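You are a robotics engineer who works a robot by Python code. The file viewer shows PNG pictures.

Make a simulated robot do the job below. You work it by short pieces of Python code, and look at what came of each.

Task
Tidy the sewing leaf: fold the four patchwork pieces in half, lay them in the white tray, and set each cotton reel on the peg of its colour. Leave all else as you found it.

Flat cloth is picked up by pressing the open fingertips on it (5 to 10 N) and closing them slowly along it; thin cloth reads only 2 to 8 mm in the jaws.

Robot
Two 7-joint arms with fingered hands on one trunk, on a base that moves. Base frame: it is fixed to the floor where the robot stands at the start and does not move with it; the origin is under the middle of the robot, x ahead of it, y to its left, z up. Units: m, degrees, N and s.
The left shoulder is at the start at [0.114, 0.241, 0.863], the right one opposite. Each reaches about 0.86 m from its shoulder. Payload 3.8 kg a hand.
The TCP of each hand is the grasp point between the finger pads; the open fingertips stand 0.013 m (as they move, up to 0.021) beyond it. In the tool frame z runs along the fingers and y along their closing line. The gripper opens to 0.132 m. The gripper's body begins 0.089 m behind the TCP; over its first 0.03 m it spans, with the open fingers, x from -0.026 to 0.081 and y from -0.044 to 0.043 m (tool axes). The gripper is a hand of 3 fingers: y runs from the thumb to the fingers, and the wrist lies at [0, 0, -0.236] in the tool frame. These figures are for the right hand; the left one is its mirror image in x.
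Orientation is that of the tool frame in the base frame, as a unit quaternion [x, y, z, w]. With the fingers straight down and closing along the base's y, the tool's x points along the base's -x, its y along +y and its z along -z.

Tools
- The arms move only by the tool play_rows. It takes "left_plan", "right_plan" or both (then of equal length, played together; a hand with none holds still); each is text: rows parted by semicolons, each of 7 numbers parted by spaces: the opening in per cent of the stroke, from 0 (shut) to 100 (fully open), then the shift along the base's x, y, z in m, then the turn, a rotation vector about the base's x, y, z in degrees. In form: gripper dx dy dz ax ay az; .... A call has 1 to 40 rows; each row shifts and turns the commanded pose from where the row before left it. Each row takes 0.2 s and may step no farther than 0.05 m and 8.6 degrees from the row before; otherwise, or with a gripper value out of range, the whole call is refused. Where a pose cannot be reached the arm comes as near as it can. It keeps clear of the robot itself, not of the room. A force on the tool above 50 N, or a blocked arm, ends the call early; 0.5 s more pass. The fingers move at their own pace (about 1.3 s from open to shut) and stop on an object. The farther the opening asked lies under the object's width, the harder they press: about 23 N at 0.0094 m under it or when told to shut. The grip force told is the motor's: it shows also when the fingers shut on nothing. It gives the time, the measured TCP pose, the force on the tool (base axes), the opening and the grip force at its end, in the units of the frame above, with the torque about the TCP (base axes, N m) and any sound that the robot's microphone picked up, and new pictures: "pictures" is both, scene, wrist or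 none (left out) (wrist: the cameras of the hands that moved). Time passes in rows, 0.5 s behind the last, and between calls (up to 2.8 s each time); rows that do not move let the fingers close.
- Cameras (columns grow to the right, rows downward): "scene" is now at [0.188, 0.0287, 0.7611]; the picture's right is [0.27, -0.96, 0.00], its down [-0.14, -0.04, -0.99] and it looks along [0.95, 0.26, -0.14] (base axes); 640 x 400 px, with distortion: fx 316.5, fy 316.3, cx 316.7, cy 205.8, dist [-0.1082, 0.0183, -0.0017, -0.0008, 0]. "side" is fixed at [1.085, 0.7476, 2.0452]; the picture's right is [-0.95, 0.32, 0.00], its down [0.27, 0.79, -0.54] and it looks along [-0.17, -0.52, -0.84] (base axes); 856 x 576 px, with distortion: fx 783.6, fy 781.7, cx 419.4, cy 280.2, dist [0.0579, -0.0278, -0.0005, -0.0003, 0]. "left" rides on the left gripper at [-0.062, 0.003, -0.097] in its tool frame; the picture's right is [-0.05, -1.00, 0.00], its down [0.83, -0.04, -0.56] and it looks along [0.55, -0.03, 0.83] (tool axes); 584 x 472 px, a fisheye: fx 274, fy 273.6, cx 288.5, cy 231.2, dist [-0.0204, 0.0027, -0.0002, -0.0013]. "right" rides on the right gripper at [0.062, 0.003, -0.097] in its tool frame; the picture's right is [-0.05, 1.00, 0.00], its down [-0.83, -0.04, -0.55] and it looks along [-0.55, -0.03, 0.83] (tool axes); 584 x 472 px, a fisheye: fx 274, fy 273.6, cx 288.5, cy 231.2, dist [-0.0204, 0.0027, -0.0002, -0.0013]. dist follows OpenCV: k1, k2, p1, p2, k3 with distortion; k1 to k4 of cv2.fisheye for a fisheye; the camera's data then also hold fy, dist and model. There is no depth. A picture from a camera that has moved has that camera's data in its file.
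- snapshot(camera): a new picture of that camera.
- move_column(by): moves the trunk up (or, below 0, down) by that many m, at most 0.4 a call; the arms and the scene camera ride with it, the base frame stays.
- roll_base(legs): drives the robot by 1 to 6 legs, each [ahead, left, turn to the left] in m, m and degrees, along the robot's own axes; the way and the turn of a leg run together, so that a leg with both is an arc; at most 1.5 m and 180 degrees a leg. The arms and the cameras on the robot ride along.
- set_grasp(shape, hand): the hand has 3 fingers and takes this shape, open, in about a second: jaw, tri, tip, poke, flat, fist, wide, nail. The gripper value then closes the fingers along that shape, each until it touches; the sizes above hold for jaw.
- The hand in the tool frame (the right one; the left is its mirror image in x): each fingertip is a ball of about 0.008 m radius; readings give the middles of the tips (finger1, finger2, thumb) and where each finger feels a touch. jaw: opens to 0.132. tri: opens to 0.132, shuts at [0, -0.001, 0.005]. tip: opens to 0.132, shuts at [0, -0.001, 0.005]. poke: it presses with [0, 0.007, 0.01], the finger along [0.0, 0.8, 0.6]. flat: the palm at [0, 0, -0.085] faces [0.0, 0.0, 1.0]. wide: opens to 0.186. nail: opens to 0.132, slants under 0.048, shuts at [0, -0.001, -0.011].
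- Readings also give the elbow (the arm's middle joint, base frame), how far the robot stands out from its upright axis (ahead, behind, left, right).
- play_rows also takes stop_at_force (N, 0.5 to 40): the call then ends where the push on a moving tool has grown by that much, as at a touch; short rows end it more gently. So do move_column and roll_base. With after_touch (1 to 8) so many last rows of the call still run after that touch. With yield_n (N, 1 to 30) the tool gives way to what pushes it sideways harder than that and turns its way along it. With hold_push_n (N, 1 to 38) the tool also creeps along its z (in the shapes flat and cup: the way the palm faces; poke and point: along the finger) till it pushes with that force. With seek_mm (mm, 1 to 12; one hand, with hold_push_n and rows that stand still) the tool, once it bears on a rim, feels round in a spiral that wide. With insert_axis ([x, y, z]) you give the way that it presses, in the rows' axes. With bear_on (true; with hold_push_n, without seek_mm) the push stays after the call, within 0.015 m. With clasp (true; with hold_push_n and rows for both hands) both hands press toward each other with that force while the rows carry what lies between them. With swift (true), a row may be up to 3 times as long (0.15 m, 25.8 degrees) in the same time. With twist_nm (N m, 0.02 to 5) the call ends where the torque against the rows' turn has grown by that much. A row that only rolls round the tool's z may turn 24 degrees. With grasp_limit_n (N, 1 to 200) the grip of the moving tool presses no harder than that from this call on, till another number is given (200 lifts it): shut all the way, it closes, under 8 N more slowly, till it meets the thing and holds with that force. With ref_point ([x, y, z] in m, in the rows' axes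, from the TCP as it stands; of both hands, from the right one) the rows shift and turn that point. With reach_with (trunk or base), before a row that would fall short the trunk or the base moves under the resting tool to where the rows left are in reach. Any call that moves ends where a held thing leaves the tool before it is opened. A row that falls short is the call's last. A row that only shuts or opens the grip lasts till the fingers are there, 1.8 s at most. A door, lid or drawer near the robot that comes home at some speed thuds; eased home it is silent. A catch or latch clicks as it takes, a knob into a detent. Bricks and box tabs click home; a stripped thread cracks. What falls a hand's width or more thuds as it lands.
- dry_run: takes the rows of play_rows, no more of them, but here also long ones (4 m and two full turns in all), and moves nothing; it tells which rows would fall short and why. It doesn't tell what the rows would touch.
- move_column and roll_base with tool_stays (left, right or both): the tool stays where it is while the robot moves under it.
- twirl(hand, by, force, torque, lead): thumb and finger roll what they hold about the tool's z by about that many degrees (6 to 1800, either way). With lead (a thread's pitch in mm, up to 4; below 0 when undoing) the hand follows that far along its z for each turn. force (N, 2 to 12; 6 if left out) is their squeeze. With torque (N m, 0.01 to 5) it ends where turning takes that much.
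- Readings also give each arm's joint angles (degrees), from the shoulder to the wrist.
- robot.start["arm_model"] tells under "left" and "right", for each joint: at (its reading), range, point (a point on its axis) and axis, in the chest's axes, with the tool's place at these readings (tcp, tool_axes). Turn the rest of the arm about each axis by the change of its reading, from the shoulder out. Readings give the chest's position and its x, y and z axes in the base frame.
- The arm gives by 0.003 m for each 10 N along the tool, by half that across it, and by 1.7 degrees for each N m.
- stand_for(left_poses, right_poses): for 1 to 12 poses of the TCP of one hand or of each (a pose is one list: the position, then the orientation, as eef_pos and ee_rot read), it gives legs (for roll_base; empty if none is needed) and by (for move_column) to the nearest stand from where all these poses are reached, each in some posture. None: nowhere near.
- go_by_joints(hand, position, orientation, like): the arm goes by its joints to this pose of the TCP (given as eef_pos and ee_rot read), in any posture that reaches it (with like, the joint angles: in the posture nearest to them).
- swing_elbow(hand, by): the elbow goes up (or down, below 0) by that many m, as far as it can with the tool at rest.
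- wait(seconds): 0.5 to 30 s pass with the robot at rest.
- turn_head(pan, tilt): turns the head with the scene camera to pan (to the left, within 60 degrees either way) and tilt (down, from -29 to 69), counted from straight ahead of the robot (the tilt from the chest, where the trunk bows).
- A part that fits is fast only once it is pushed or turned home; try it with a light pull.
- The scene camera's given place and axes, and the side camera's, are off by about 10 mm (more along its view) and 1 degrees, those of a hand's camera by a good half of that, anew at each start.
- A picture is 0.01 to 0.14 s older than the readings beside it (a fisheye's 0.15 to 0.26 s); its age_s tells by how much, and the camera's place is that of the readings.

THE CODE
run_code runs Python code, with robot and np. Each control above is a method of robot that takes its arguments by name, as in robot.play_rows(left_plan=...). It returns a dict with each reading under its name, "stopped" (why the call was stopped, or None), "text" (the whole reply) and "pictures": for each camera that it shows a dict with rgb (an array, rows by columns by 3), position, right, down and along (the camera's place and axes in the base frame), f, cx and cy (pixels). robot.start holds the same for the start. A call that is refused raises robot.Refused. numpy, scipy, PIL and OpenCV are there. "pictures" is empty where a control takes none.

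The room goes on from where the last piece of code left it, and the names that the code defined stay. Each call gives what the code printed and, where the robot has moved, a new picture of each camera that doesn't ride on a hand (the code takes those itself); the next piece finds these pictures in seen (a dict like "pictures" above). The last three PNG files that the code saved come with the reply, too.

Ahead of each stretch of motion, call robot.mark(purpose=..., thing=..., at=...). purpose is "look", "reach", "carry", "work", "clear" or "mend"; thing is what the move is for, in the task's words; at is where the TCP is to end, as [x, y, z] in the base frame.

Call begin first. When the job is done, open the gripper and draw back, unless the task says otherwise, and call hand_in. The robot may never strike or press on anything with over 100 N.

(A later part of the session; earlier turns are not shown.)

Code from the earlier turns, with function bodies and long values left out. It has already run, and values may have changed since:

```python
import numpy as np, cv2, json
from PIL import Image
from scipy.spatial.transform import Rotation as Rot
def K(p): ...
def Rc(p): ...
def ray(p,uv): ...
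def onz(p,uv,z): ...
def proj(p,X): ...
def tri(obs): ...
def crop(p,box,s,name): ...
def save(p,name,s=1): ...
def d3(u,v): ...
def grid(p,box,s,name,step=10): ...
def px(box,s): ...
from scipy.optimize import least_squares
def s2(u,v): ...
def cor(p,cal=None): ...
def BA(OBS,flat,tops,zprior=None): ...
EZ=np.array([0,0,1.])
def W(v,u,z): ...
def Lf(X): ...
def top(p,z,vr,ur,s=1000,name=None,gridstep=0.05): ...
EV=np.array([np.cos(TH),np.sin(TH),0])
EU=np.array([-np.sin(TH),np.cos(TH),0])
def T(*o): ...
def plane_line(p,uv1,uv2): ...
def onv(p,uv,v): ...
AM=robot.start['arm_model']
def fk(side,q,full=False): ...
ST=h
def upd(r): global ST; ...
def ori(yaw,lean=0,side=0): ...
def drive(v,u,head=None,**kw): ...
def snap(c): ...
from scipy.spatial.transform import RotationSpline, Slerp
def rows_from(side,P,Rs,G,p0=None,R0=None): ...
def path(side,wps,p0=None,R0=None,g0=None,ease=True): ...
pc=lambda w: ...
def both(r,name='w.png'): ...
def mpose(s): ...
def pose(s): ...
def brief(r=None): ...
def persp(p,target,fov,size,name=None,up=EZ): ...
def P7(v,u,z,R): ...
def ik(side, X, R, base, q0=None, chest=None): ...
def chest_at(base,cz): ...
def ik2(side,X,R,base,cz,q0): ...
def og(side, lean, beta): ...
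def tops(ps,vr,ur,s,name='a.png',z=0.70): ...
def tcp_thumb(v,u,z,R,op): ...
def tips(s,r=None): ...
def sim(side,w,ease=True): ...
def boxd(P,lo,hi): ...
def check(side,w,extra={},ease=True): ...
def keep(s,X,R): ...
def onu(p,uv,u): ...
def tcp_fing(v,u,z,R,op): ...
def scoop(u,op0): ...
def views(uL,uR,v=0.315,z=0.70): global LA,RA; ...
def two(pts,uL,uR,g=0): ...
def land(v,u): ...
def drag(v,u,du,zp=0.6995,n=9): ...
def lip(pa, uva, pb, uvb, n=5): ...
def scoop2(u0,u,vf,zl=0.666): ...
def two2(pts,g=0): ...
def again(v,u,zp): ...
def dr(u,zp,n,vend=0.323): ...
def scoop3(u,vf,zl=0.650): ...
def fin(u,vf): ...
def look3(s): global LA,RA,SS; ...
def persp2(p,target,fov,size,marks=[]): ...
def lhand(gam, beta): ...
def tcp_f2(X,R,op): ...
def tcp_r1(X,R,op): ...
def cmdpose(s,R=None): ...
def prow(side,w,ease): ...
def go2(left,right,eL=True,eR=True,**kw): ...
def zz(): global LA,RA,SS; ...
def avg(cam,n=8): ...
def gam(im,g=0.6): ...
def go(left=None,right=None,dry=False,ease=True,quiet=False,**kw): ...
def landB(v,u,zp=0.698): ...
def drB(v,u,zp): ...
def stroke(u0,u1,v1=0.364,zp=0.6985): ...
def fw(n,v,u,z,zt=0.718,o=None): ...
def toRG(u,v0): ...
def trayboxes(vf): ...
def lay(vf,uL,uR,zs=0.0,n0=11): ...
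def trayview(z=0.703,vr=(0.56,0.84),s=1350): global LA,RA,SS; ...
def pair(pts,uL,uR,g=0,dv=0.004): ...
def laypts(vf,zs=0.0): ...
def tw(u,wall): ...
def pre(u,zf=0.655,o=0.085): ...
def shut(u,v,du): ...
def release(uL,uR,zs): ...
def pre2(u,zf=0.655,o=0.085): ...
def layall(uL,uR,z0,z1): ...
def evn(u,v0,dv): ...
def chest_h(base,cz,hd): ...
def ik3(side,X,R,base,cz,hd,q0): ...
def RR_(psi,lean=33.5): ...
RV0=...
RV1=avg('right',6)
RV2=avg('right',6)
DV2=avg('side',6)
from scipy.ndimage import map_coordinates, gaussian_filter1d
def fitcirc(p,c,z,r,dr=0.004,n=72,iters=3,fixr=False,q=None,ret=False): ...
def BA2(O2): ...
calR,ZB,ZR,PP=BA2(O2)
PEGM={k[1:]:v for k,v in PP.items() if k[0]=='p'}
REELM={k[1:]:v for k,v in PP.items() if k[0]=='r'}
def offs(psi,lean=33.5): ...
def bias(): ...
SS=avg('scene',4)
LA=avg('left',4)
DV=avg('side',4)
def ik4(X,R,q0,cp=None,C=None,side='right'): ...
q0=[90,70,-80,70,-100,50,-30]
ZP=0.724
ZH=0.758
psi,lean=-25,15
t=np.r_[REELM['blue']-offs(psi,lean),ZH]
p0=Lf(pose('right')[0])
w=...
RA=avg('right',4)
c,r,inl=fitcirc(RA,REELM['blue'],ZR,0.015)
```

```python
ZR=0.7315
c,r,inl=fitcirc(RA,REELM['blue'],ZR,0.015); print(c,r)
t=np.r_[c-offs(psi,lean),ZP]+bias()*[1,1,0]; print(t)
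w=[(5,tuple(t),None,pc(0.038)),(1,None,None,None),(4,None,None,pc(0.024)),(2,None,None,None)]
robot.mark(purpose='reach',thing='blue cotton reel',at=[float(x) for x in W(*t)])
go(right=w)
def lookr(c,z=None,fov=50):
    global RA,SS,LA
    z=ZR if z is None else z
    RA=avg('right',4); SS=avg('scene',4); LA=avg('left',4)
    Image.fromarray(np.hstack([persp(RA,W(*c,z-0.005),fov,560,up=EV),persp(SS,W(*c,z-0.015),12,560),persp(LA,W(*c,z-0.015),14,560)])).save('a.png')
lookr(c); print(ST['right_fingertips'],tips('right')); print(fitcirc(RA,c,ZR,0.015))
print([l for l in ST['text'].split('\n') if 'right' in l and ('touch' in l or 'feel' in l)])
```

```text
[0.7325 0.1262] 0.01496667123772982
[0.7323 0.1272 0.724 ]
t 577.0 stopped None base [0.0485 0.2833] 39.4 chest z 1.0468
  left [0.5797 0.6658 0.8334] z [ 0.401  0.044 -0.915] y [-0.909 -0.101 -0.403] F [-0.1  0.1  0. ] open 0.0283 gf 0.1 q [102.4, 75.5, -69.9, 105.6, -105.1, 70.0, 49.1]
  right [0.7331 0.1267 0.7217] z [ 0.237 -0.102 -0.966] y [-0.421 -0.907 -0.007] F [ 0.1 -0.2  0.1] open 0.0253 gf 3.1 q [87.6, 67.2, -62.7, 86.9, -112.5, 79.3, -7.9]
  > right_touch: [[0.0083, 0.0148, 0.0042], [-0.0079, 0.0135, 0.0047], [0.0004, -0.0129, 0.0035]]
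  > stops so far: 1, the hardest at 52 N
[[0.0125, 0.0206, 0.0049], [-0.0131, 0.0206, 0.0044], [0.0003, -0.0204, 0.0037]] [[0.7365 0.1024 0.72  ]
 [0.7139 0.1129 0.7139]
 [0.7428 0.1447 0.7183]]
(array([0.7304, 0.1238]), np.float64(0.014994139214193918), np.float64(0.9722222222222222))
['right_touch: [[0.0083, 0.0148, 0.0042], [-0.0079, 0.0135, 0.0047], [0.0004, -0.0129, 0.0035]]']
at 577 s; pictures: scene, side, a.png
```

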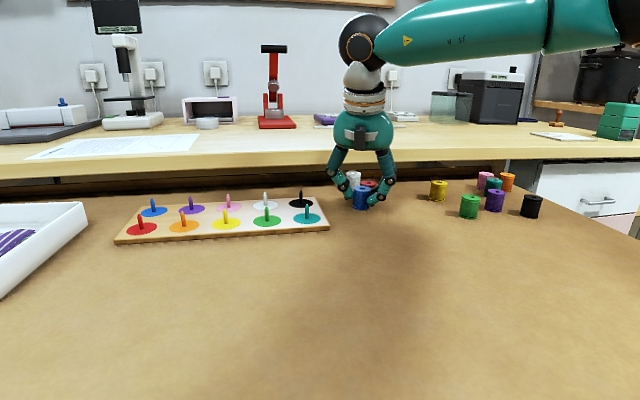

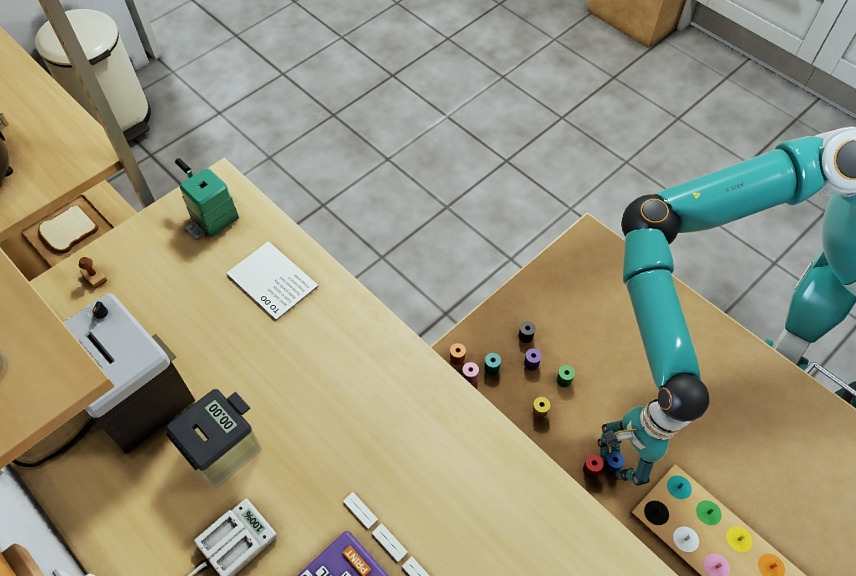

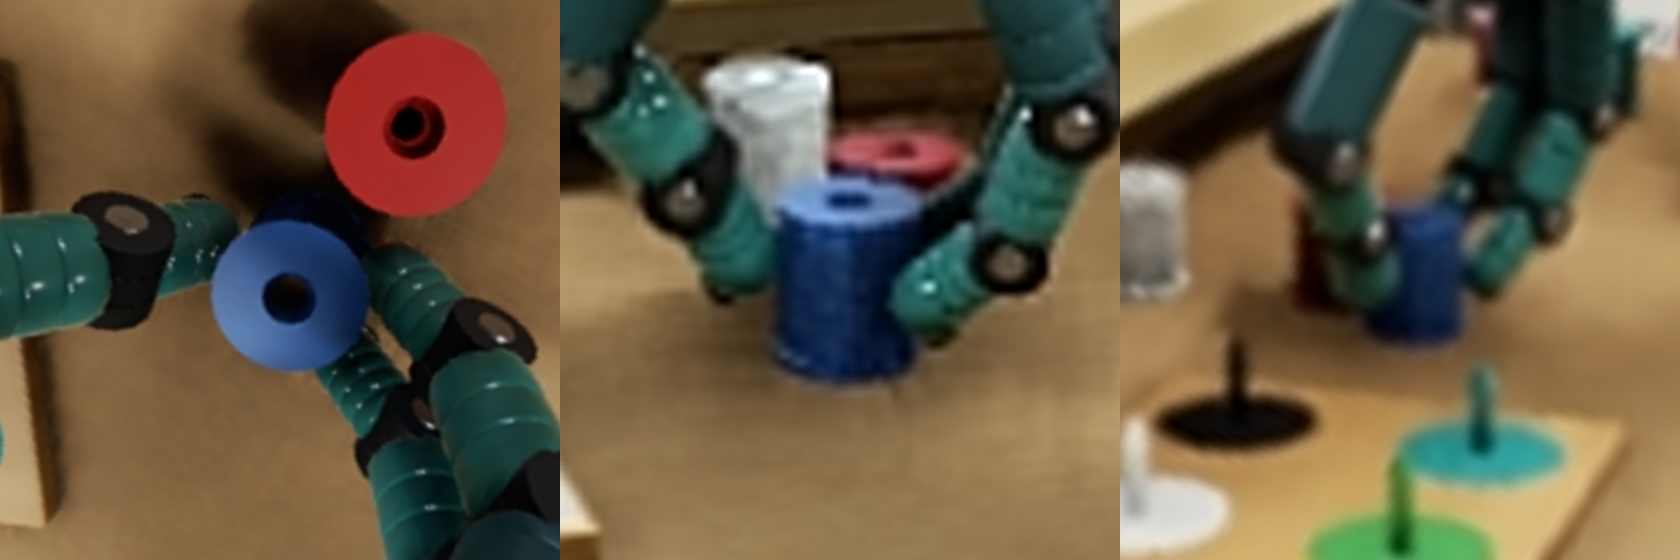

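```python
def circ(c,z,r,n=60):
    a=np.linspace(0,2*np.pi,n); return np.array([W(c[0]+r*np.cos(x),c[1]+r*np.sin(x),z) for x in a])
def overlay(p,curves,centre,half,s=8,gain=1.0):
    q=cor(p); c=proj(q,centre)[0]; x0,y0=int(c[0]-half),int(c[1]-half)
    M=np.array([[s,0,-x0*s+(s-1)/2],[0,s,-y0*s+(s-1)/2]],float)
    im=cv2.warpAffine(p['rgb'],M,(2*half*s,2*half*s),flags=cv2.INTER_CUBIC)
    if gain!=1: im=(255*(im/255.)**(1/gain)).astype(np.uint8)
    for X in curves:
        for uv in proj(q,X):
            x,y=M@np.r_[uv,1]; cv2.circle(im,(int(round(x)),int(round(y))),1,(255,255,0),-1)
    return im
ct,_,_=fitcirc(RA,c,ZR,0.015)
cv_=[circ(ct,ZR,0.015),circ(ct,ZR-0.032,0.015),circ(ct,ZR,0.0048,24),circ(ct,ZR-0.032,0.0048,24)]
cr,_,_=fitcirc(RA,REELM['red'],ZR,0.015); print(cr)
cv_+=[circ(cr,ZR,0.015),circ(cr,ZR,0.0048,24),circ(cr,ZR-0.032,0.0048,24)]
Image.fromarray(overlay(RA,cv_,W(ct[0]+0.012,ct[1]-0.008,0.72),90,6,gain=2.0)).save('a.png')
Image.fromarray(np.hstack([overlay(SS,cv_[:2],W(*ct,0.716),25,12,1.5),overlay(LA,cv_[:2],W(*ct,0.716),25,12,1.5)])).save('b.png')
```

```text
[0.7616 0.1025]
at 577 s; pictures: a.png, b.png
```

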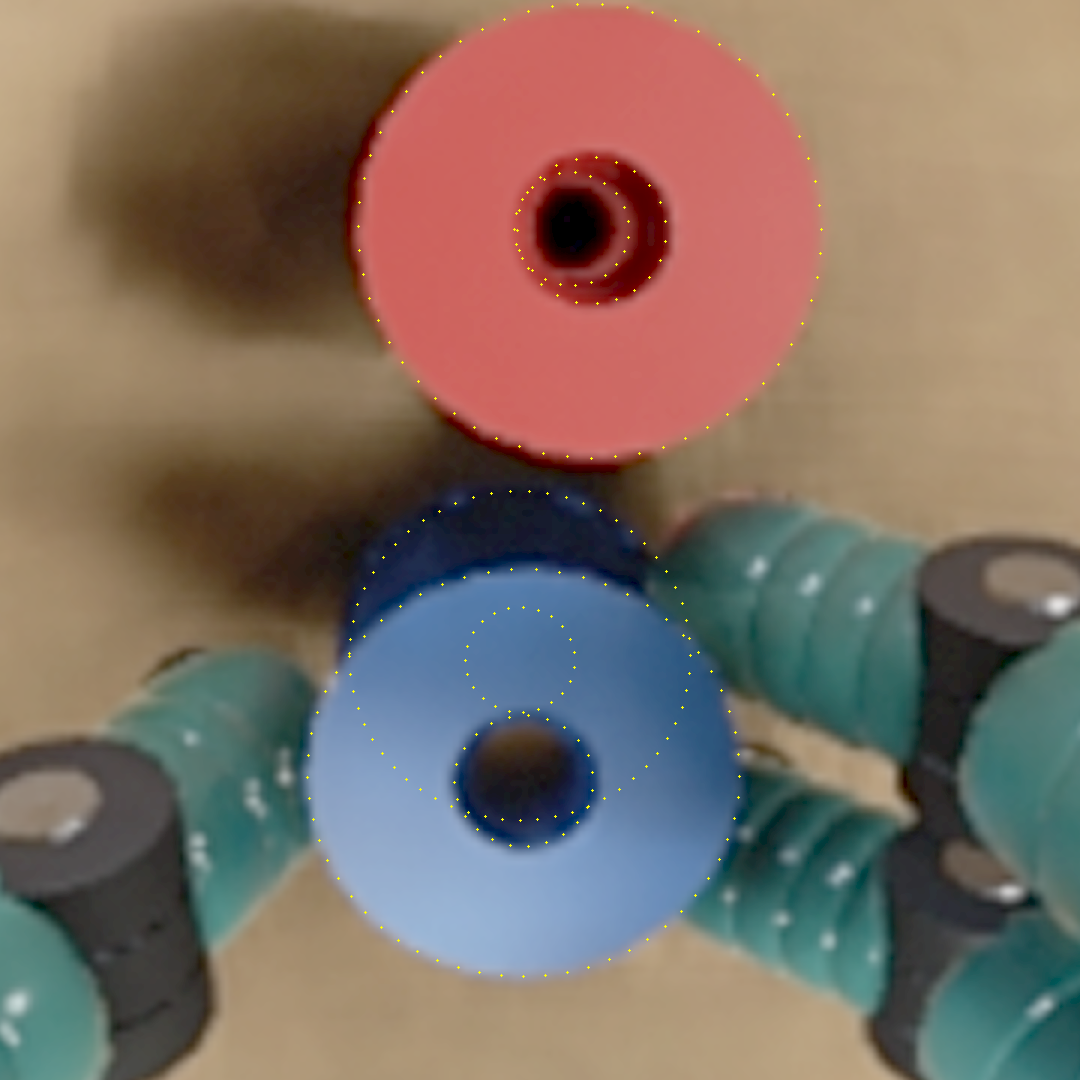

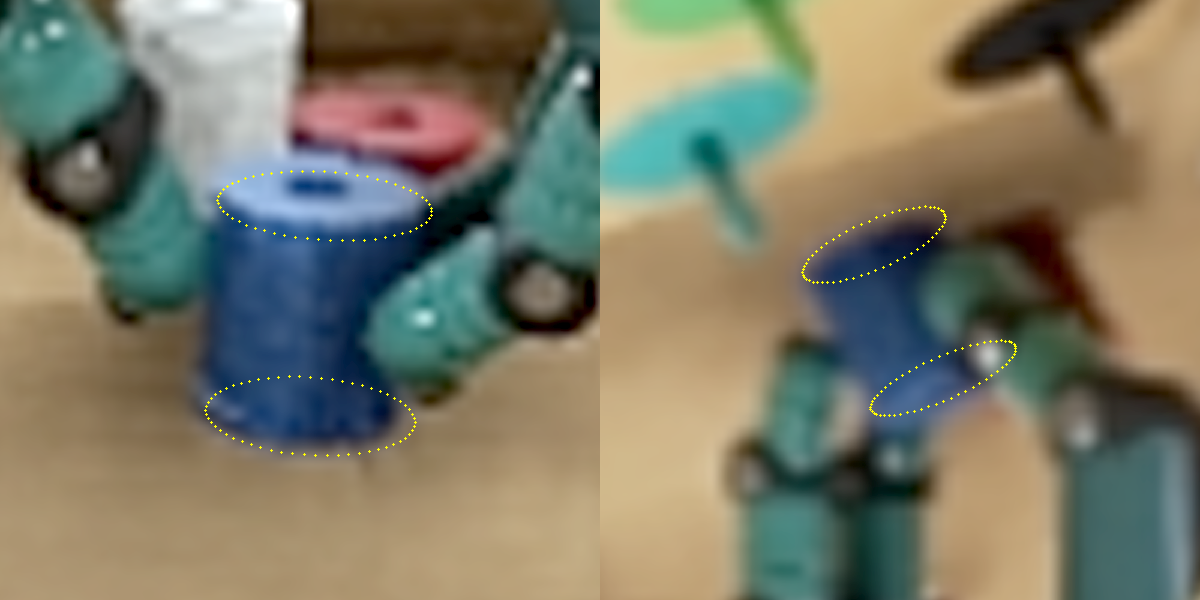

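```python
P_,R_=mpose('right'); q=cor(RA)
def ball(X,r):
    d=X-q['position']; d/=np.linalg.norm(d); a=np.cross(d,EV); a/=np.linalg.norm(a); b=np.cross(d,a)
    return np.array([X+r*(a*np.cos(x)+b*np.sin(x)) for x in np.linspace(0,2*np.pi,40)])
cv2_=[ball(P_+R_.apply(x),0.008) for x in ST['right_fingertips']]+[ball(P_+R_.apply(x),0.0005) for x in ST['right_touch']]+[circ(ct,0.718,0.015)]
Image.fromarray(overlay(RA,cv2_,W(*ct,0.72),80,6,gain=1.6)).save('a.png')
print(R_.inv().apply(np.array(RA['position'])-P_), RA.get('age_s'), R_.inv().apply(np.array([RA['right'],RA['down'],RA['along']])).round(4))
print(np.round(R_.inv().apply(np.array(q['position'])-P_),4))
```

```text
[ 0.0608  0.0029 -0.0985] 0.213 [[-0.0516  0.9987  0.0009]
 [-0.8298 -0.0425 -0.5562]
 [-0.5556 -0.0295  0.831 ]]
[ 0.0656  0.0035 -0.1034]
at 577 s; pictures: a.png
```

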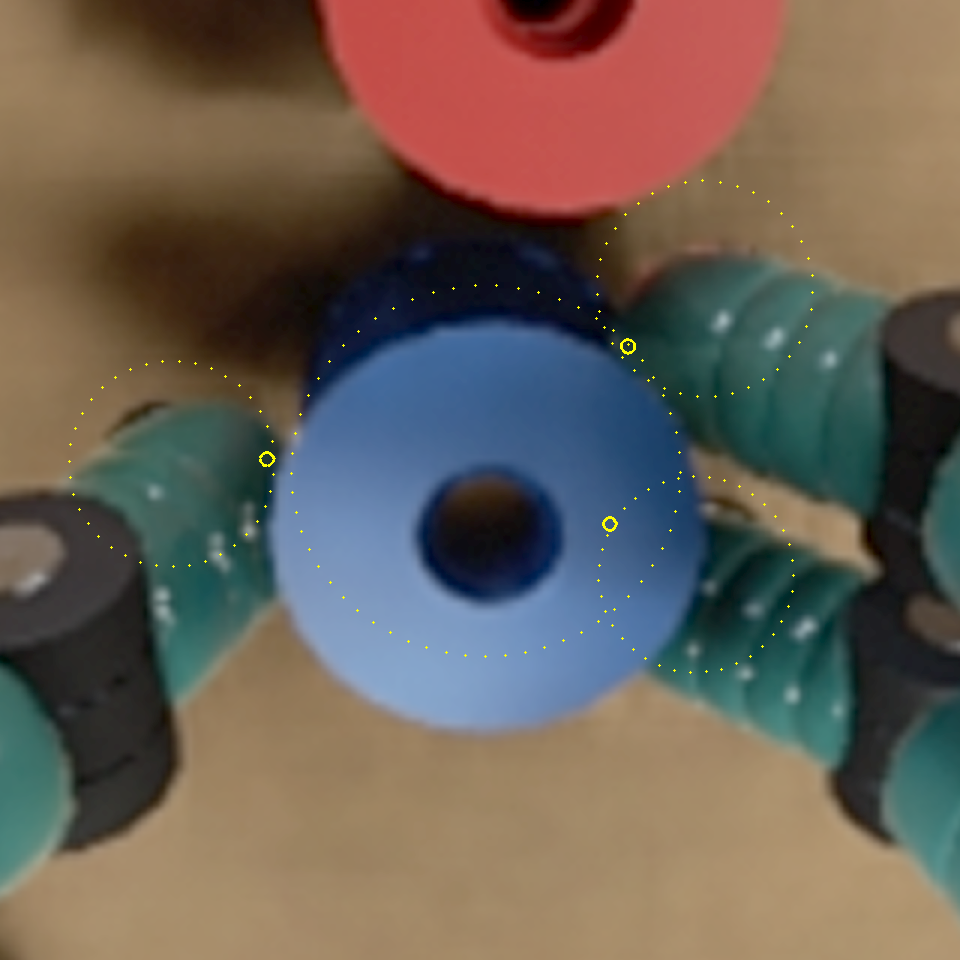

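```python
for i in range(3):
    r=robot.snapshot(camera='right'); p=r['pictures']['right']; print(np.round(p['position'],4),r.get('right_eef_pos'),r.get('right_ee_rot'))
print(ST['right_eef_pos'],ST['right_ee_rot'])
RCT=np.array([[-0.0516,0.9987,0.0009],[-0.8298,-0.0425,-0.5562],[-0.5556,-0.0295,0.831]]); U_,_,V_=np.linalg.svd(RCT); RCT=U_@V_
def tool_from_cam(p):
    R=Rot.from_matrix(Rc(p).T@RCT); return np.array(p['position'])-R.apply([0.062,0.003,-0.097]),R
for p in (RV0,RV1,RV2,RA): print(Lf(tool_from_cam(p)[0]))
print('cmd',Lf(pose('right')[0]))
print(robot.start['pictures']['right']['position'],robot.start['right_eef_pos'],Rot.from_quat(robot.start['right_ee_rot']).inv().apply(np.array(robot.start['pictures']['right']['position'])-robot.start['right_eef_pos']))
```

```text
[0.6478 0.4154 0.8325] None None
[0.6478 0.4154 0.8325] None None
[0.6478 0.4154 0.8325] None None
[0.6145, 0.4193, 0.7217] [0.991, -0.004, 0.13, -0.003]
[0.5576 0.3743 0.8694]
[0.6961 0.0768 0.8695]
[0.6971 0.0775 0.7839]
[0.7317 0.1275 0.7228]
cmd [0.7323 0.1272 0.724 ]
[ 0.4862 -0.0367  0.9772] [0.5485, -0.0379, 0.8793] [ 0.0621  0.0012 -0.098 ]
at 577 s; pictures: none, as the robot has not moved
```

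```python
MOUNT=np.array([0.062,0.003,-0.097])
def camcmd(p):
    q=dict(p); P,R=pose('right'); q['position']=P+R.apply(MOUNT); A=RCT@R.as_matrix().T; q['right'],q['down'],q['along']=A; return q
RAc=camcmd(RA); ct,r,inl=fitcirc(RAc,ct,ZR,0.015); print(ct,r)
P_,R_=pose('right'); zc=(P_+R_.apply([0,0,0.004]))[2]
HELD=R_.inv().apply(W(*ct,zc)-P_); print('held centre in tool',HELD)
def tcp_for(c,R,z): 
    o=Lf(R.apply(HELD)); return np.array([c[0]-o[0],c[1]-o[1],z])
def carry_wps(pegv,psi0,psi1,lean,zh=0.766,n=None,zt=0.776):
    p0=Lf(pose('right')[0]); R1=RR_(psi1,lean); t=tcp_for(pegv,R1,zh); d=np.linalg.norm(t[:2]-p0[:2])
    n=n or int(max(np.ceil(d/0.030),np.ceil(abs(psi1-psi0)/5.5),5))
    a=p0+(t-p0)*min(0.03/d,0.2); b=p0+(t-p0)*(1-min(0.035/d,0.2))
    return [(2,(p0[0],p0[1],p0[2]+0.018),None,None),(3,(a[0],a[1],zt-0.006),RR_(psi0+(psi1-psi0)*0.08,lean),None),(n-2,(b[0],b[1],zt),RR_(psi0+(psi1-psi0)*0.92,lean),None),(3,tuple(t),R1,None)]
w=carry_wps(PEGM['blue'],-25,30,15); check('right',w)
r=go(right=w+[(3,(*w[-1][1][:2],0.732),None,None)],dry=True)
if 'every row is in reach' in r['text']:
    robot.mark(purpose='carry',thing='blue cotton reel',at=[float(x) for x in W(*w[-1][1][:2],0.733)])
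    go(right=w); lookr(PEGM['blue'],0.765,70)
```

```text
[0.7307 0.1237] 0.015161783507531574
held centre in tool [-0.001   0.0038  0.0037]
right rows 18 max step 0.034 5.9 {('fing', 'leaf'): (0.0153, 0), ('thumb', 'leaf'): (0.0193, 0)}
DRY every row is in reach
t 581.1 stopped None base [0.0485 0.2833] 39.4 chest z 1.0482
  left [0.5797 0.6658 0.8333] z [ 0.401  0.044 -0.915] y [-0.909 -0.101 -0.403] F [ 0.1 -0.8  0.1] open 0.0283 gf 0.0 q [102.3, 75.4, -70.0, 105.6, -105.1, 69.9, 49.1]
  right [0.7407 0.4702 0.7633] z [ 0.22   0.13  -0.967] y [ 0.502 -0.865 -0.002] F [ 0.2 -0.3  0.4] open 0.0254 gf 3.5 q [111.0, 19.8, -67.2, 36.9, -107.0, 74.3, -63.9]
  > right_touch: [[0.0076, 0.0153, 0.0035], [-0.0084, 0.0149, 0.0059], [-0.0007, -0.0126, 0.0035]]
  > stops so far: 1, the hardest at 52 N
at 581 s; pictures: scene, side, a.png
```

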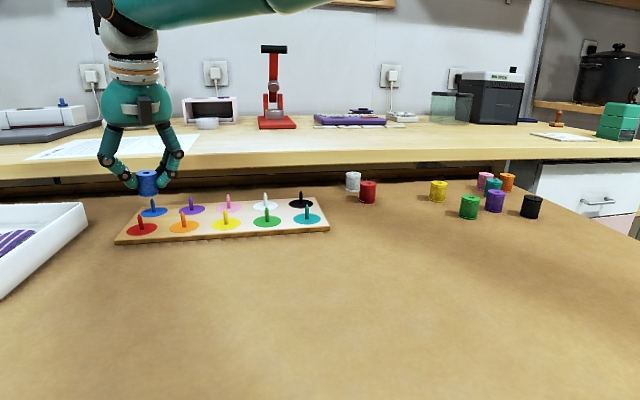

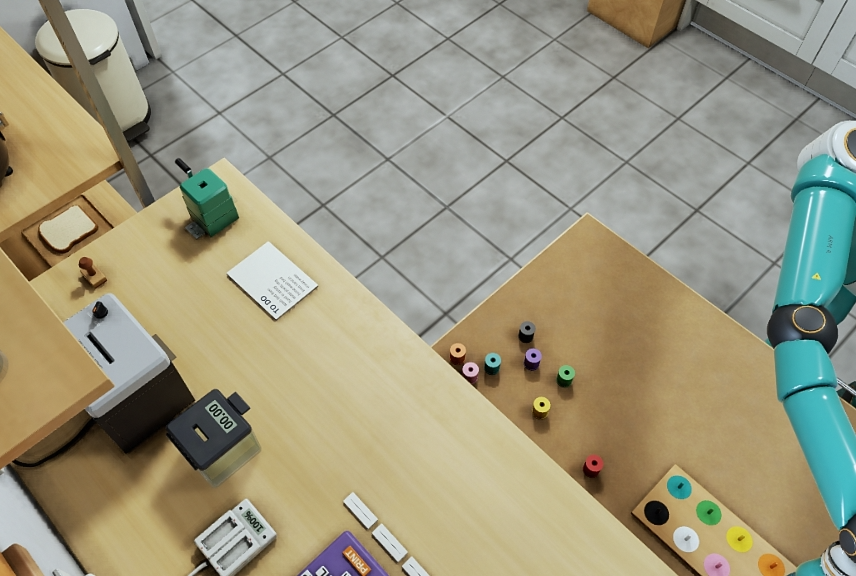

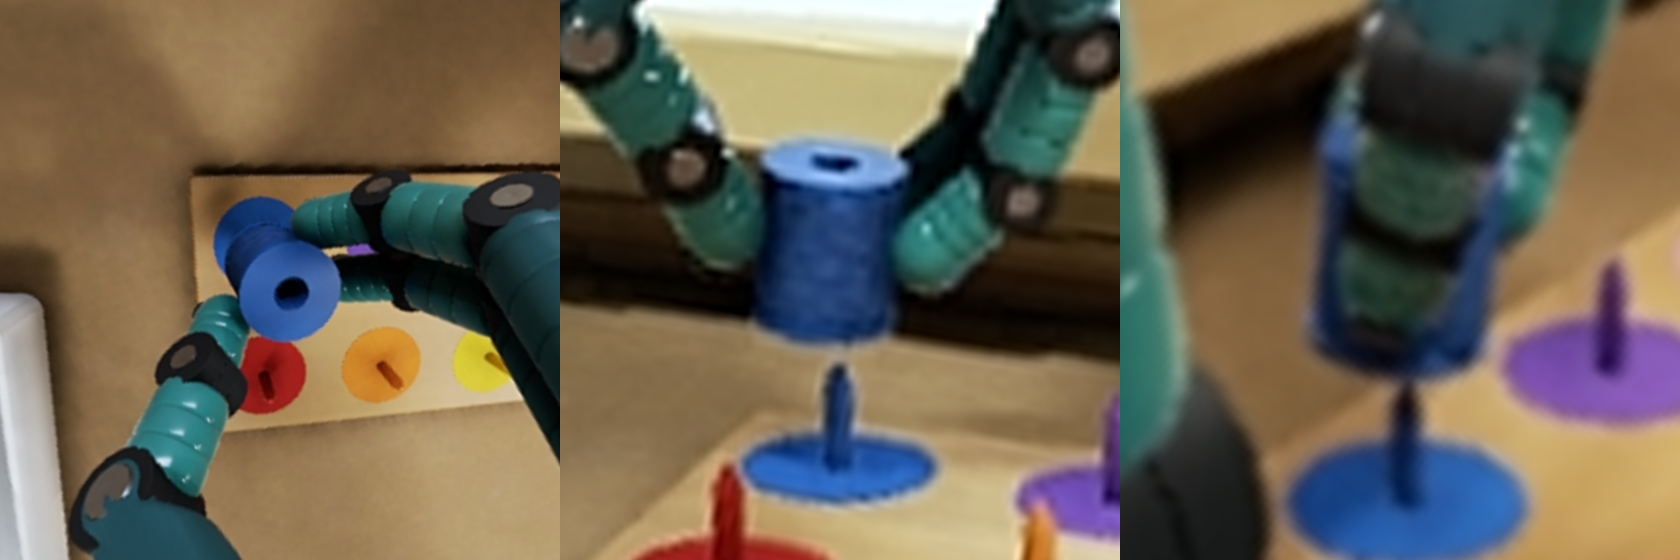

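```python
ORDER_N=['teal','green','yellow','orange','red']; ORDER_F=['black','white','pink','purple','blue']
GRID={k:np.array([0.0,0.06*i]) for i,k in enumerate(ORDER_N)}; GRID.update({k:np.array([0.064,0.06*i]) for i,k in enumerate(ORDER_F)})
FILLED=set(); ZB=0.7078; HR=0.032
def board(pc_,target,verbose=True):
    q=cor(pc_); obs=[]
    for k in GRID:
        if np.linalg.norm(PEGM[k]-PEGM[target])>0.19: continue
        z,r=(ZB+HR,0.015) if k in FILLED else (ZB,0.0207)
        uv=proj(q,W(*PEGM[k],z))[0]
        if not(10<uv[0]<574 and 10<uv[1]<462) or k in FILLED: continue
        c,rr,inl=fitcirc(pc_,PEGM[k],z,r,dr=0.005,q=q)
        if inl>0.55 and abs(rr-r)<0.0007: obs.append((k,c,z,inl))
        if verbose: print('   ',k,((c-PEGM[k])*1000).round(1),round(rr,4),round(inl,2))
    o=Lf(q['position']); g0=GRID[target]
    def res(x):
        out=[]; Rm=np.array([[np.cos(x[2]),-np.sin(x[2])],[np.sin(x[2]),np.cos(x[2])]])
        for k,c,z,inl in obs:
            seen_=o[:2]+(c-o[:2])*(o[2]-z-x[3])/(o[2]-z)
            out+=list((x[:2]+Rm@(GRID[k]-g0)-seen_)/(0.0002+0.003*np.linalg.norm(GRID[k]-g0))*inl)
        return np.r_[out,(x[2]-0.004)/0.01,x[3]/0.002,(x[:2]-PEGM[target])/0.005]
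    s=least_squares(res,np.r_[PEGM[target],0.004,0],x_scale=0.001,loss='soft_l1')
    print('  peg',s.x[:2].round(4),'rot',round(np.degrees(s.x[2]),2),'dz',round(s.x[3],4),'n',len(obs),'cost',round(s.cost,1))
    return s.x[:2],ZB+s.x[3]
def reel_model(x,r=0.015,n=72):
    a=np.array([x[3],x[4],1.0]); a/=np.linalg.norm(a); e1=np.cross([0,1,0],a); e1/=np.linalg.norm(e1); e2=np.cross(a,e1)
    t=np.linspace(0,2*np.pi,n,endpoint=False); D=np.cos(t)[:,None]*e1+np.sin(t)[:,None]*e2
    return x[:3],x[:3]-HR*a,a,D
LW=lambda X: X[...,:1]*EV+X[...,1:2]*EU+X[...,2:3]*EZ
def reel_curves(x):
    ct,cb,a,D=reel_model(x); return [LW(ct+0.015*D),LW(cb+0.015*D),LW(ct+0.0048*D[::3]),LW(cb+0.0048*D[::3])]
def fitreel(pc_,x0,wins=(7,4,2.5,2),tips_=None):
    q=cor(pc_); im=255*(pc_['rgb']/255.)**0.6; o=Lf(q['position']); x=np.array(x0,float)
    P,R=pose('right'); TB=[Lf(P+R.apply(np.array(t)+[-0.001,0.002,0])) for t in (tips_ or ST['right_fingertips'])]
    def pts(x):
        ct,cb,a,D=reel_model(x); return np.r_[ct+0.015*D,cb+0.015*D,ct+0.0048*D[::2]],np.r_[D,D,D[::2]],ct,cb,a
    for win in wins:
        X,D,ct,cb,a=pts(x); uv=proj(q,LW(X)); nn=proj(q,LW(X+0.0005*D))-uv; nn/=np.linalg.norm(nn,axis=1)[:,None]
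        vis=np.ones(len(X),bool); vis[72:144]=((o-X[72:144])*D[72:144]).sum(1)>0.004
        for b in TB:
            d=X[72:144]-o; d/=np.linalg.norm(d,axis=1)[:,None]; vis[72:144]&=np.linalg.norm(np.cross(b-o,d),axis=1)>0.0095
        s_=np.linspace(-win,win,33); S=uv[:,None]+nn[:,None]*s_[None,:,None]
        I=np.stack([map_coordinates(im[...,k],[S[...,1].ravel(),S[...,0].ravel()],order=3,mode='nearest') for k in range(3)],-1).reshape(len(X),33,3)
        G=np.linalg.norm(gaussian_filter1d(I,0.5/(s_[1]-s_[0]),axis=1,order=1),axis=-1); G[:,:1]=0; G[:,-1:]=0
        E=uv+nn*s_[G.argmax(1)][:,None]
        def res(y):
            u=proj(q,LW(pts(y)[0])); return np.r_[(((u-E)*nn).sum(1))[vis]/0.4,(y[3:]-np.array(x0)[3:])/0.15,(y[2]-x0[2])/0.002]
        s=least_squares(res,x,loss='cauchy',x_scale=[.001,.001,.001,.03,.03]); x=s.x
    ct,cb,a,D=reel_model(x); f=np.abs(s.fun[:-3])<2; nb=vis[72:144].sum()
    print('  reel top',ct.round(4),'bottom',cb.round(4),'tilt deg (v,u)',np.degrees(np.arctan(x[3:])).round(1),'inl top',f[:72].mean().round(2),'bottom',int(f[72:72+nb].sum()),'/',nb)
    return x
RAc=camcmd(RA); pg,zb=board(RAc,'blue')
P_,R_=pose('right'); c0=Lf(P_+R_.apply(HELD))
x=fitreel(RAc,[c0[0]-0.001,c0[1]-0.0007,c0[2]+0.012,-0.07,-0.05])
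Image.fromarray(overlay(RAc,reel_curves(x)+[circ(pg,zb,0.0207)],W(*reel_model(x)[1]),85,6,gain=1.6)).save('a.png')
print('error bottom - peg mm',((reel_model(x)[1][:2]-pg)*1000).round(1))
```

```text
yellow [2.5 1.2] 0.0206 0.65
    orange [2.3 0.6] 0.021 1.0
    red [2.6 0.6] 0.0208 0.65
    white [2.6 0.3] 0.021 0.64
    pink [-3.4 -2.1] 0.0208 0.38
    purple [-0.1 -0.5] 0.0212 0.46
    blue [2.6 0.1] 0.0208 0.68
  peg [0.7464 0.466 ] rot 0.28 dz -0.0002 n 5 cost 0.3
  reel top [0.7439 0.4649 0.7751] bottom [0.7453 0.468  0.7433] tilt deg (v,u) [-2.5 -5.5] inl top 0.88 bottom 22 / 27
error bottom - peg mm [-1.1  2. ]
at 581 s; pictures: a.png
```

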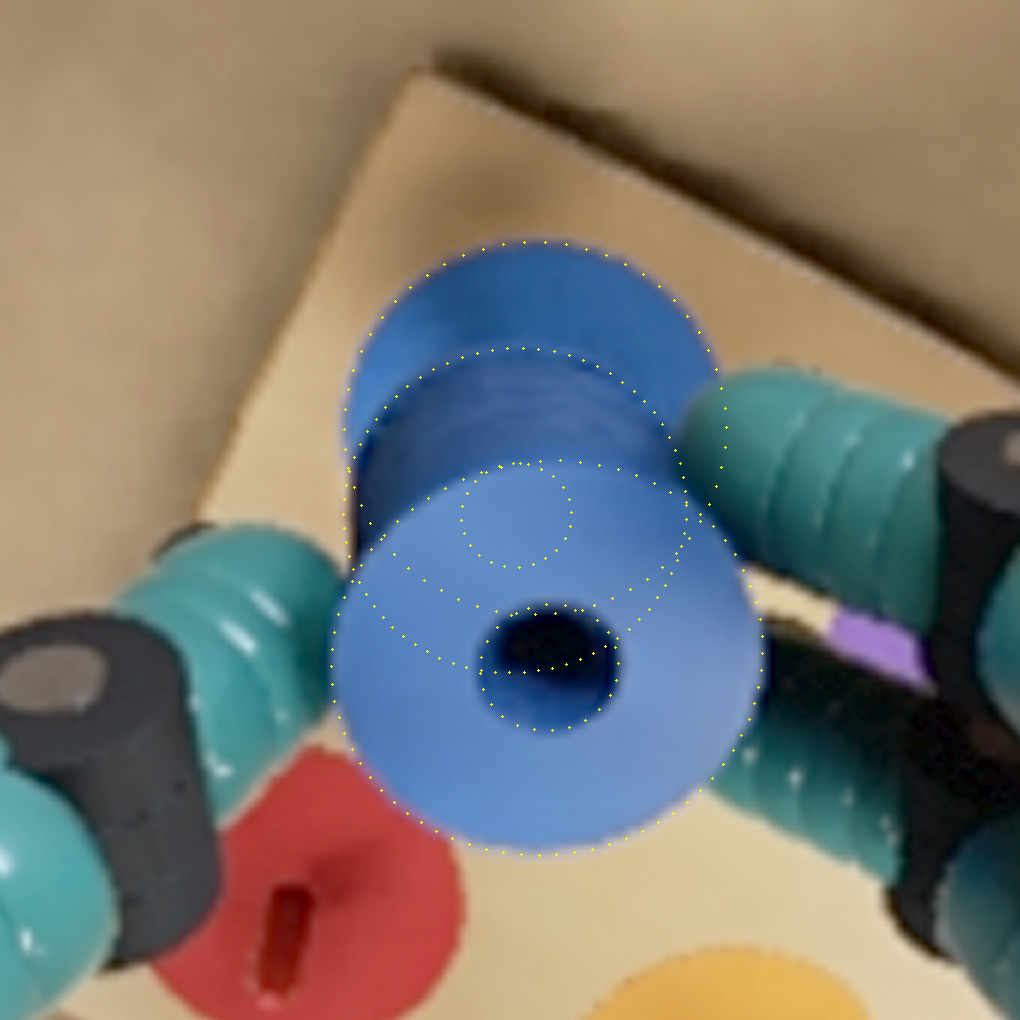

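```python
def seat_wps(x,pg,zb,frac=1.0,extra=(0,0),gap=0.0005):
    P,R=pose('right'); ct,cb,a,D=reel_model(x); aw=W(*a); ax=np.cross(aw,EZ); ang=np.arcsin(np.linalg.norm(ax))
    dR=Rot.from_rotvec(ax/np.linalg.norm(ax)*ang*frac); R1=dR*R; off=dR.apply(P-W(*cb))
    f=lambda z:tuple(Lf(W(pg[0]+extra[0],pg[1]+extra[1],z)+off))
    return [(3,f(min(cb[2]-0.002,zb+0.031)),R1,None),(3,f(zb+0.021),None,None),(4,f(zb+0.004),None,None),(2,f(zb+gap),None,None)]
for fr in (1.0,0.6,0.3):
    w=seat_wps(x,pg,zb,fr,extra=(0,-0.0003)); r=go(right=w,dry=True)
    if 'every row is in reach' in r['text']: break
print(fr,np.round([a[1] for a in w],4)); print(ik4(w[-1][1],w[0][2],ST['right_joint angles']))
```

```text
DRY right hand would fall short: row 9 (row 9: the arm is stretched; short by 0.005 m and 0.0 degrees; the last pose is in reach with the trunk moved by -0.05 m; with reach_with the robot looks for a place from which the rows are in reach)
DRY every row is in reach
0.6 [[0.7436 0.4682 0.7613]
 [0.7436 0.4682 0.7513]
 [0.7436 0.4682 0.7343]
 [0.7436 0.4682 0.7308]]
(array([ 113.0747,    7.3146,  -66.3956,   11.2345, -106.4255,   71.0952,  -76.6688]), 1.3055960899731125, 9.234457277108115)
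at 581 s; pictures: scene, side
```

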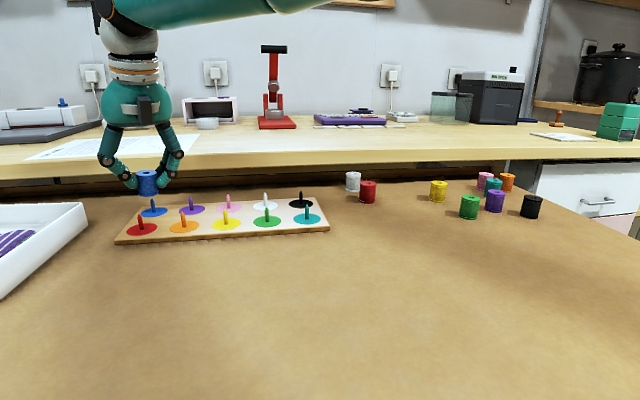

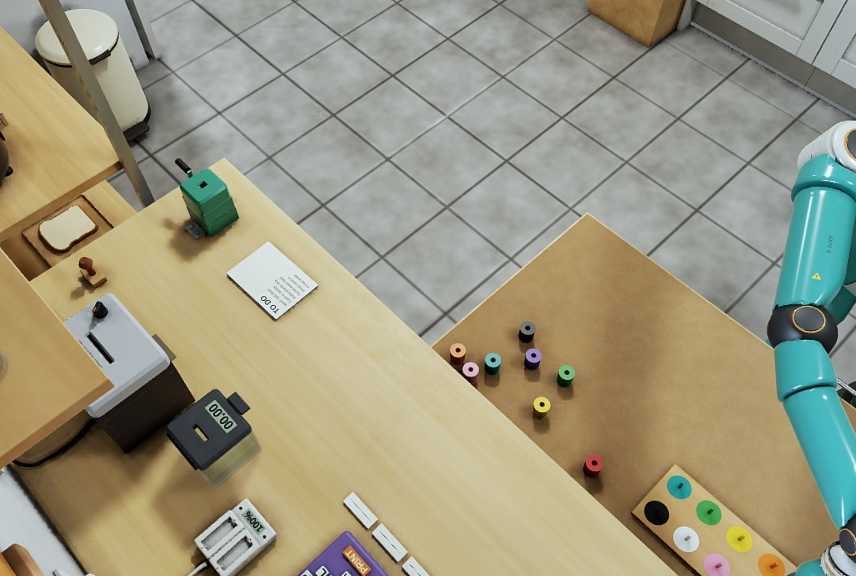

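```python
w=seat_wps(x,pg,zb,0.35,extra=(0.0002,0.0),gap=0.001)
robot.mark(purpose='carry',thing='blue cotton reel',at=[float(a) for a in W(*w[-1][1])])
go(right=w,stop_at_force=3); lookr(PEGM['blue'],0.74,70); print(w[-1][1])
```

```text
t 583.7 stopped None base [0.0485 0.2833] 39.4 chest z 1.0482
  left [0.5797 0.6658 0.8334] z [ 0.401  0.044 -0.915] y [-0.909 -0.101 -0.403] F [ 0.3 -0.3 -0.4] open 0.0283 gf 0.0 q [102.2, 75.4, -70.0, 105.6, -105.1, 69.9, 49.1]
  right [0.7432 0.468  0.7313] z [ 0.208  0.102 -0.973] y [ 0.502 -0.864  0.017] F [1.2 0.7 0.8] open 0.0254 gf 2.3 q [110.6, 13.7, -67.9, 24.8, -106.6, 71.5, -70.0]
  > right_touch: [[0.0082, 0.0151, 0.0046], [-0.008, 0.0153, 0.0062], [-0.0012, -0.0123, 0.0035]]
  > stops so far: 1, the hardest at 52 N
(np.float64(0.7435559374589222), np.float64(0.46796697495672374), np.float64(0.7312915622711618))
at 584 s; pictures: scene, side, a.png
```

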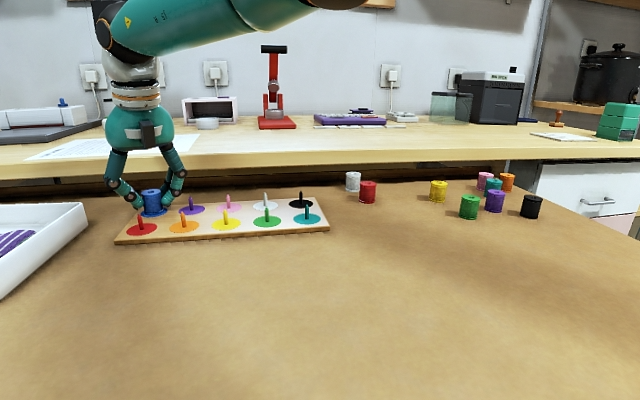

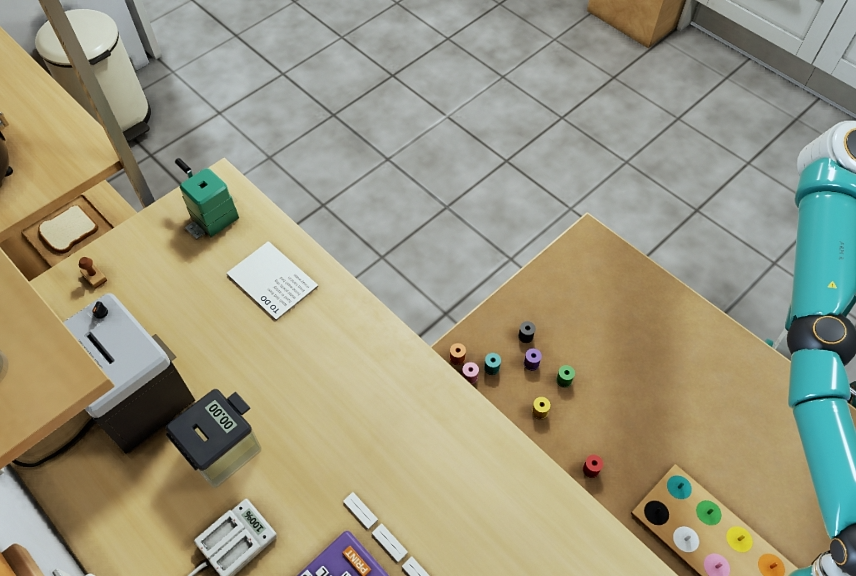

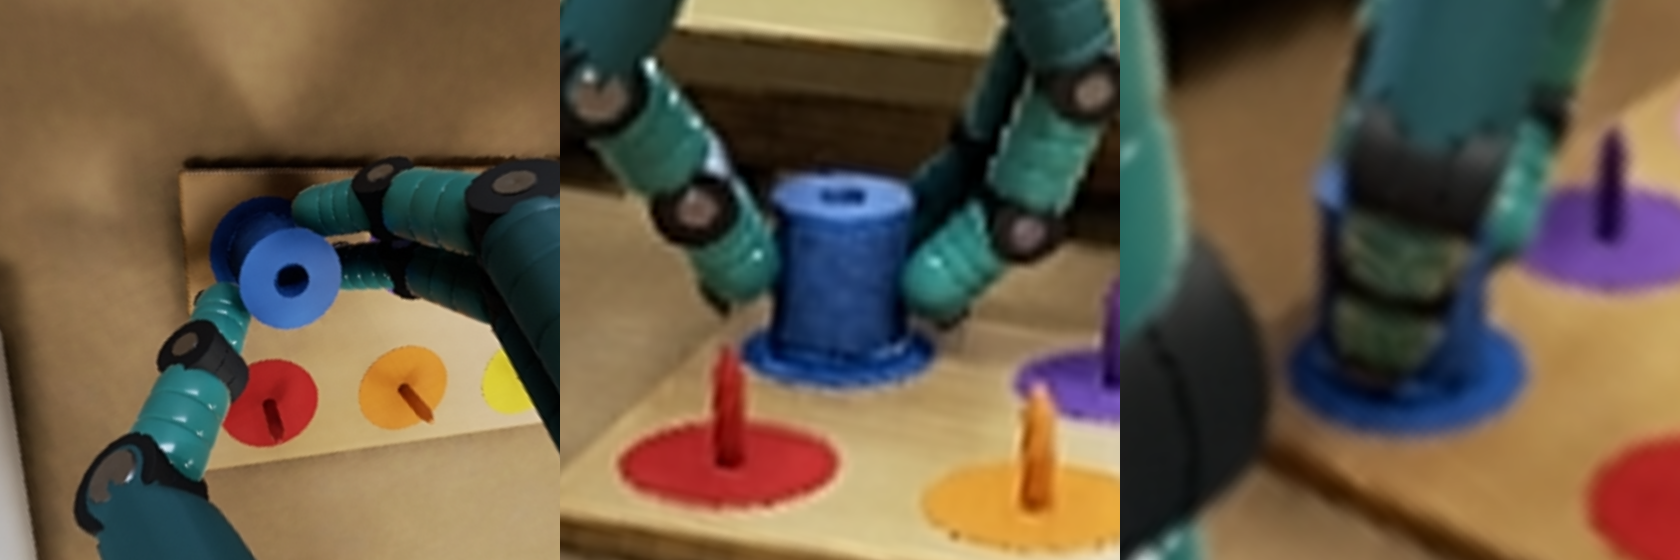

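```python
def slerp(A,B,f): return Slerp([0,1],Rot.concatenate([A,B]))(f)
def next_wps(c,R1,zh=0.760,zt=0.774,op=0.044,rel=0.036):
    P,R0=pose('right'); p0=Lf(P); t=tcp_for(c,R1,zh); d=np.linalg.norm(t[:2]-p0[:2]); ang=np.degrees((R1*R0.inv()).magnitude())
    n=int(max(np.ceil(d/0.032),np.ceil(ang/5.5),5))
    a=p0+(t-p0)*min(0.025/d,0.2); b=p0+(t-p0)*(1-min(0.035/d,0.2))
    return [(2,None,None,pc(rel)),(3,(p0[0],p0[1],p0[2]+0.024),None,pc(rel)),(2,(a[0],a[1],zt-0.004),slerp(R0,R1,0.06),pc(rel+0.002)),(n-2,(b[0],b[1],zt),slerp(R0,R1,0.92),pc(op)),(3,tuple(t),R1,pc(op))]
def goto_reel(name,psi,lean,prev,**kw):
    global RA,RAc,CUR
    R1=RR_(psi,lean) if not isinstance(psi,Rot) else psi
    w=next_wps(REELM[name],R1,**kw)
    r=go(right=w+[(3,(*w[-1][1][:2],ZP),None,None)],dry=True)
    if 'every row is in reach' not in r['text']: return
    if prev:
        robot.mark(purpose='clear',thing=prev+' cotton reel (let go), then on to the '+name+' one',at=[float(a) for a in W(*w[-1][1])]); FILLED.add(prev)
    robot.mark(purpose='reach',thing=name+' cotton reel',at=[float(a) for a in W(*w[-1][1])])
    go(right=w,quiet=True); short()
    RA=avg('right',4); RAc=camcmd(RA); c,r,inl=fitcirc(RAc,REELM[name],ZR,0.015,dr=0.005); CUR=c
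    print(name,'at',c.round(4),'was',np.round(REELM[name],4),'r',round(r,4),'inl',inl)
    SS=avg('scene',3)
    Image.fromarray(np.hstack([overlay(RAc,[circ(c,ZR,0.015)],W(*c,ZR),140,2),persp(SS,W(0.71,0.34,0.72),42,560)])).save('a.png')
def short():
    print('t',ST['time_s'],'stopped',ST['stopped'],'tcp',Lf(ST['right_eef_pos']).round(4),'F',Lf(ST.get('right_mean force',ST['right_contact_force'])).round(1),'open',ST['right_opening'],'gf',ST['right_gripper_force'],'q',ST['right_joint angles'],'touch',ST.get('right_touch'))
    known=('time_s','left_','right_','trunk travel','robot x','stands out','chest ','head pan','left joints allow','right joints allow','stops so far: 1,')
    for l in ST['text'].split('\n'):
        if not l.startswith(known): print('  >',l)
REELM['red']=np.array([0.7622,0.1025])
goto_reel('red',3,10,'blue')
```

```text
DRY every row is in reach
t 588.8 stopped None tcp [0.7625 0.1056 0.7594] F [ 0.6 -0.2 -0.4] open 0.0436 gf 0.1 q [91.6, 69.4, -62.0, 75.6, -99.6, 77.5, -49.9] touch None
red at [0.7627 0.1011] was [0.7622 0.1025] r 0.015 inl 0.9861111111111112
at 589 s; pictures: scene, side, a.png
```

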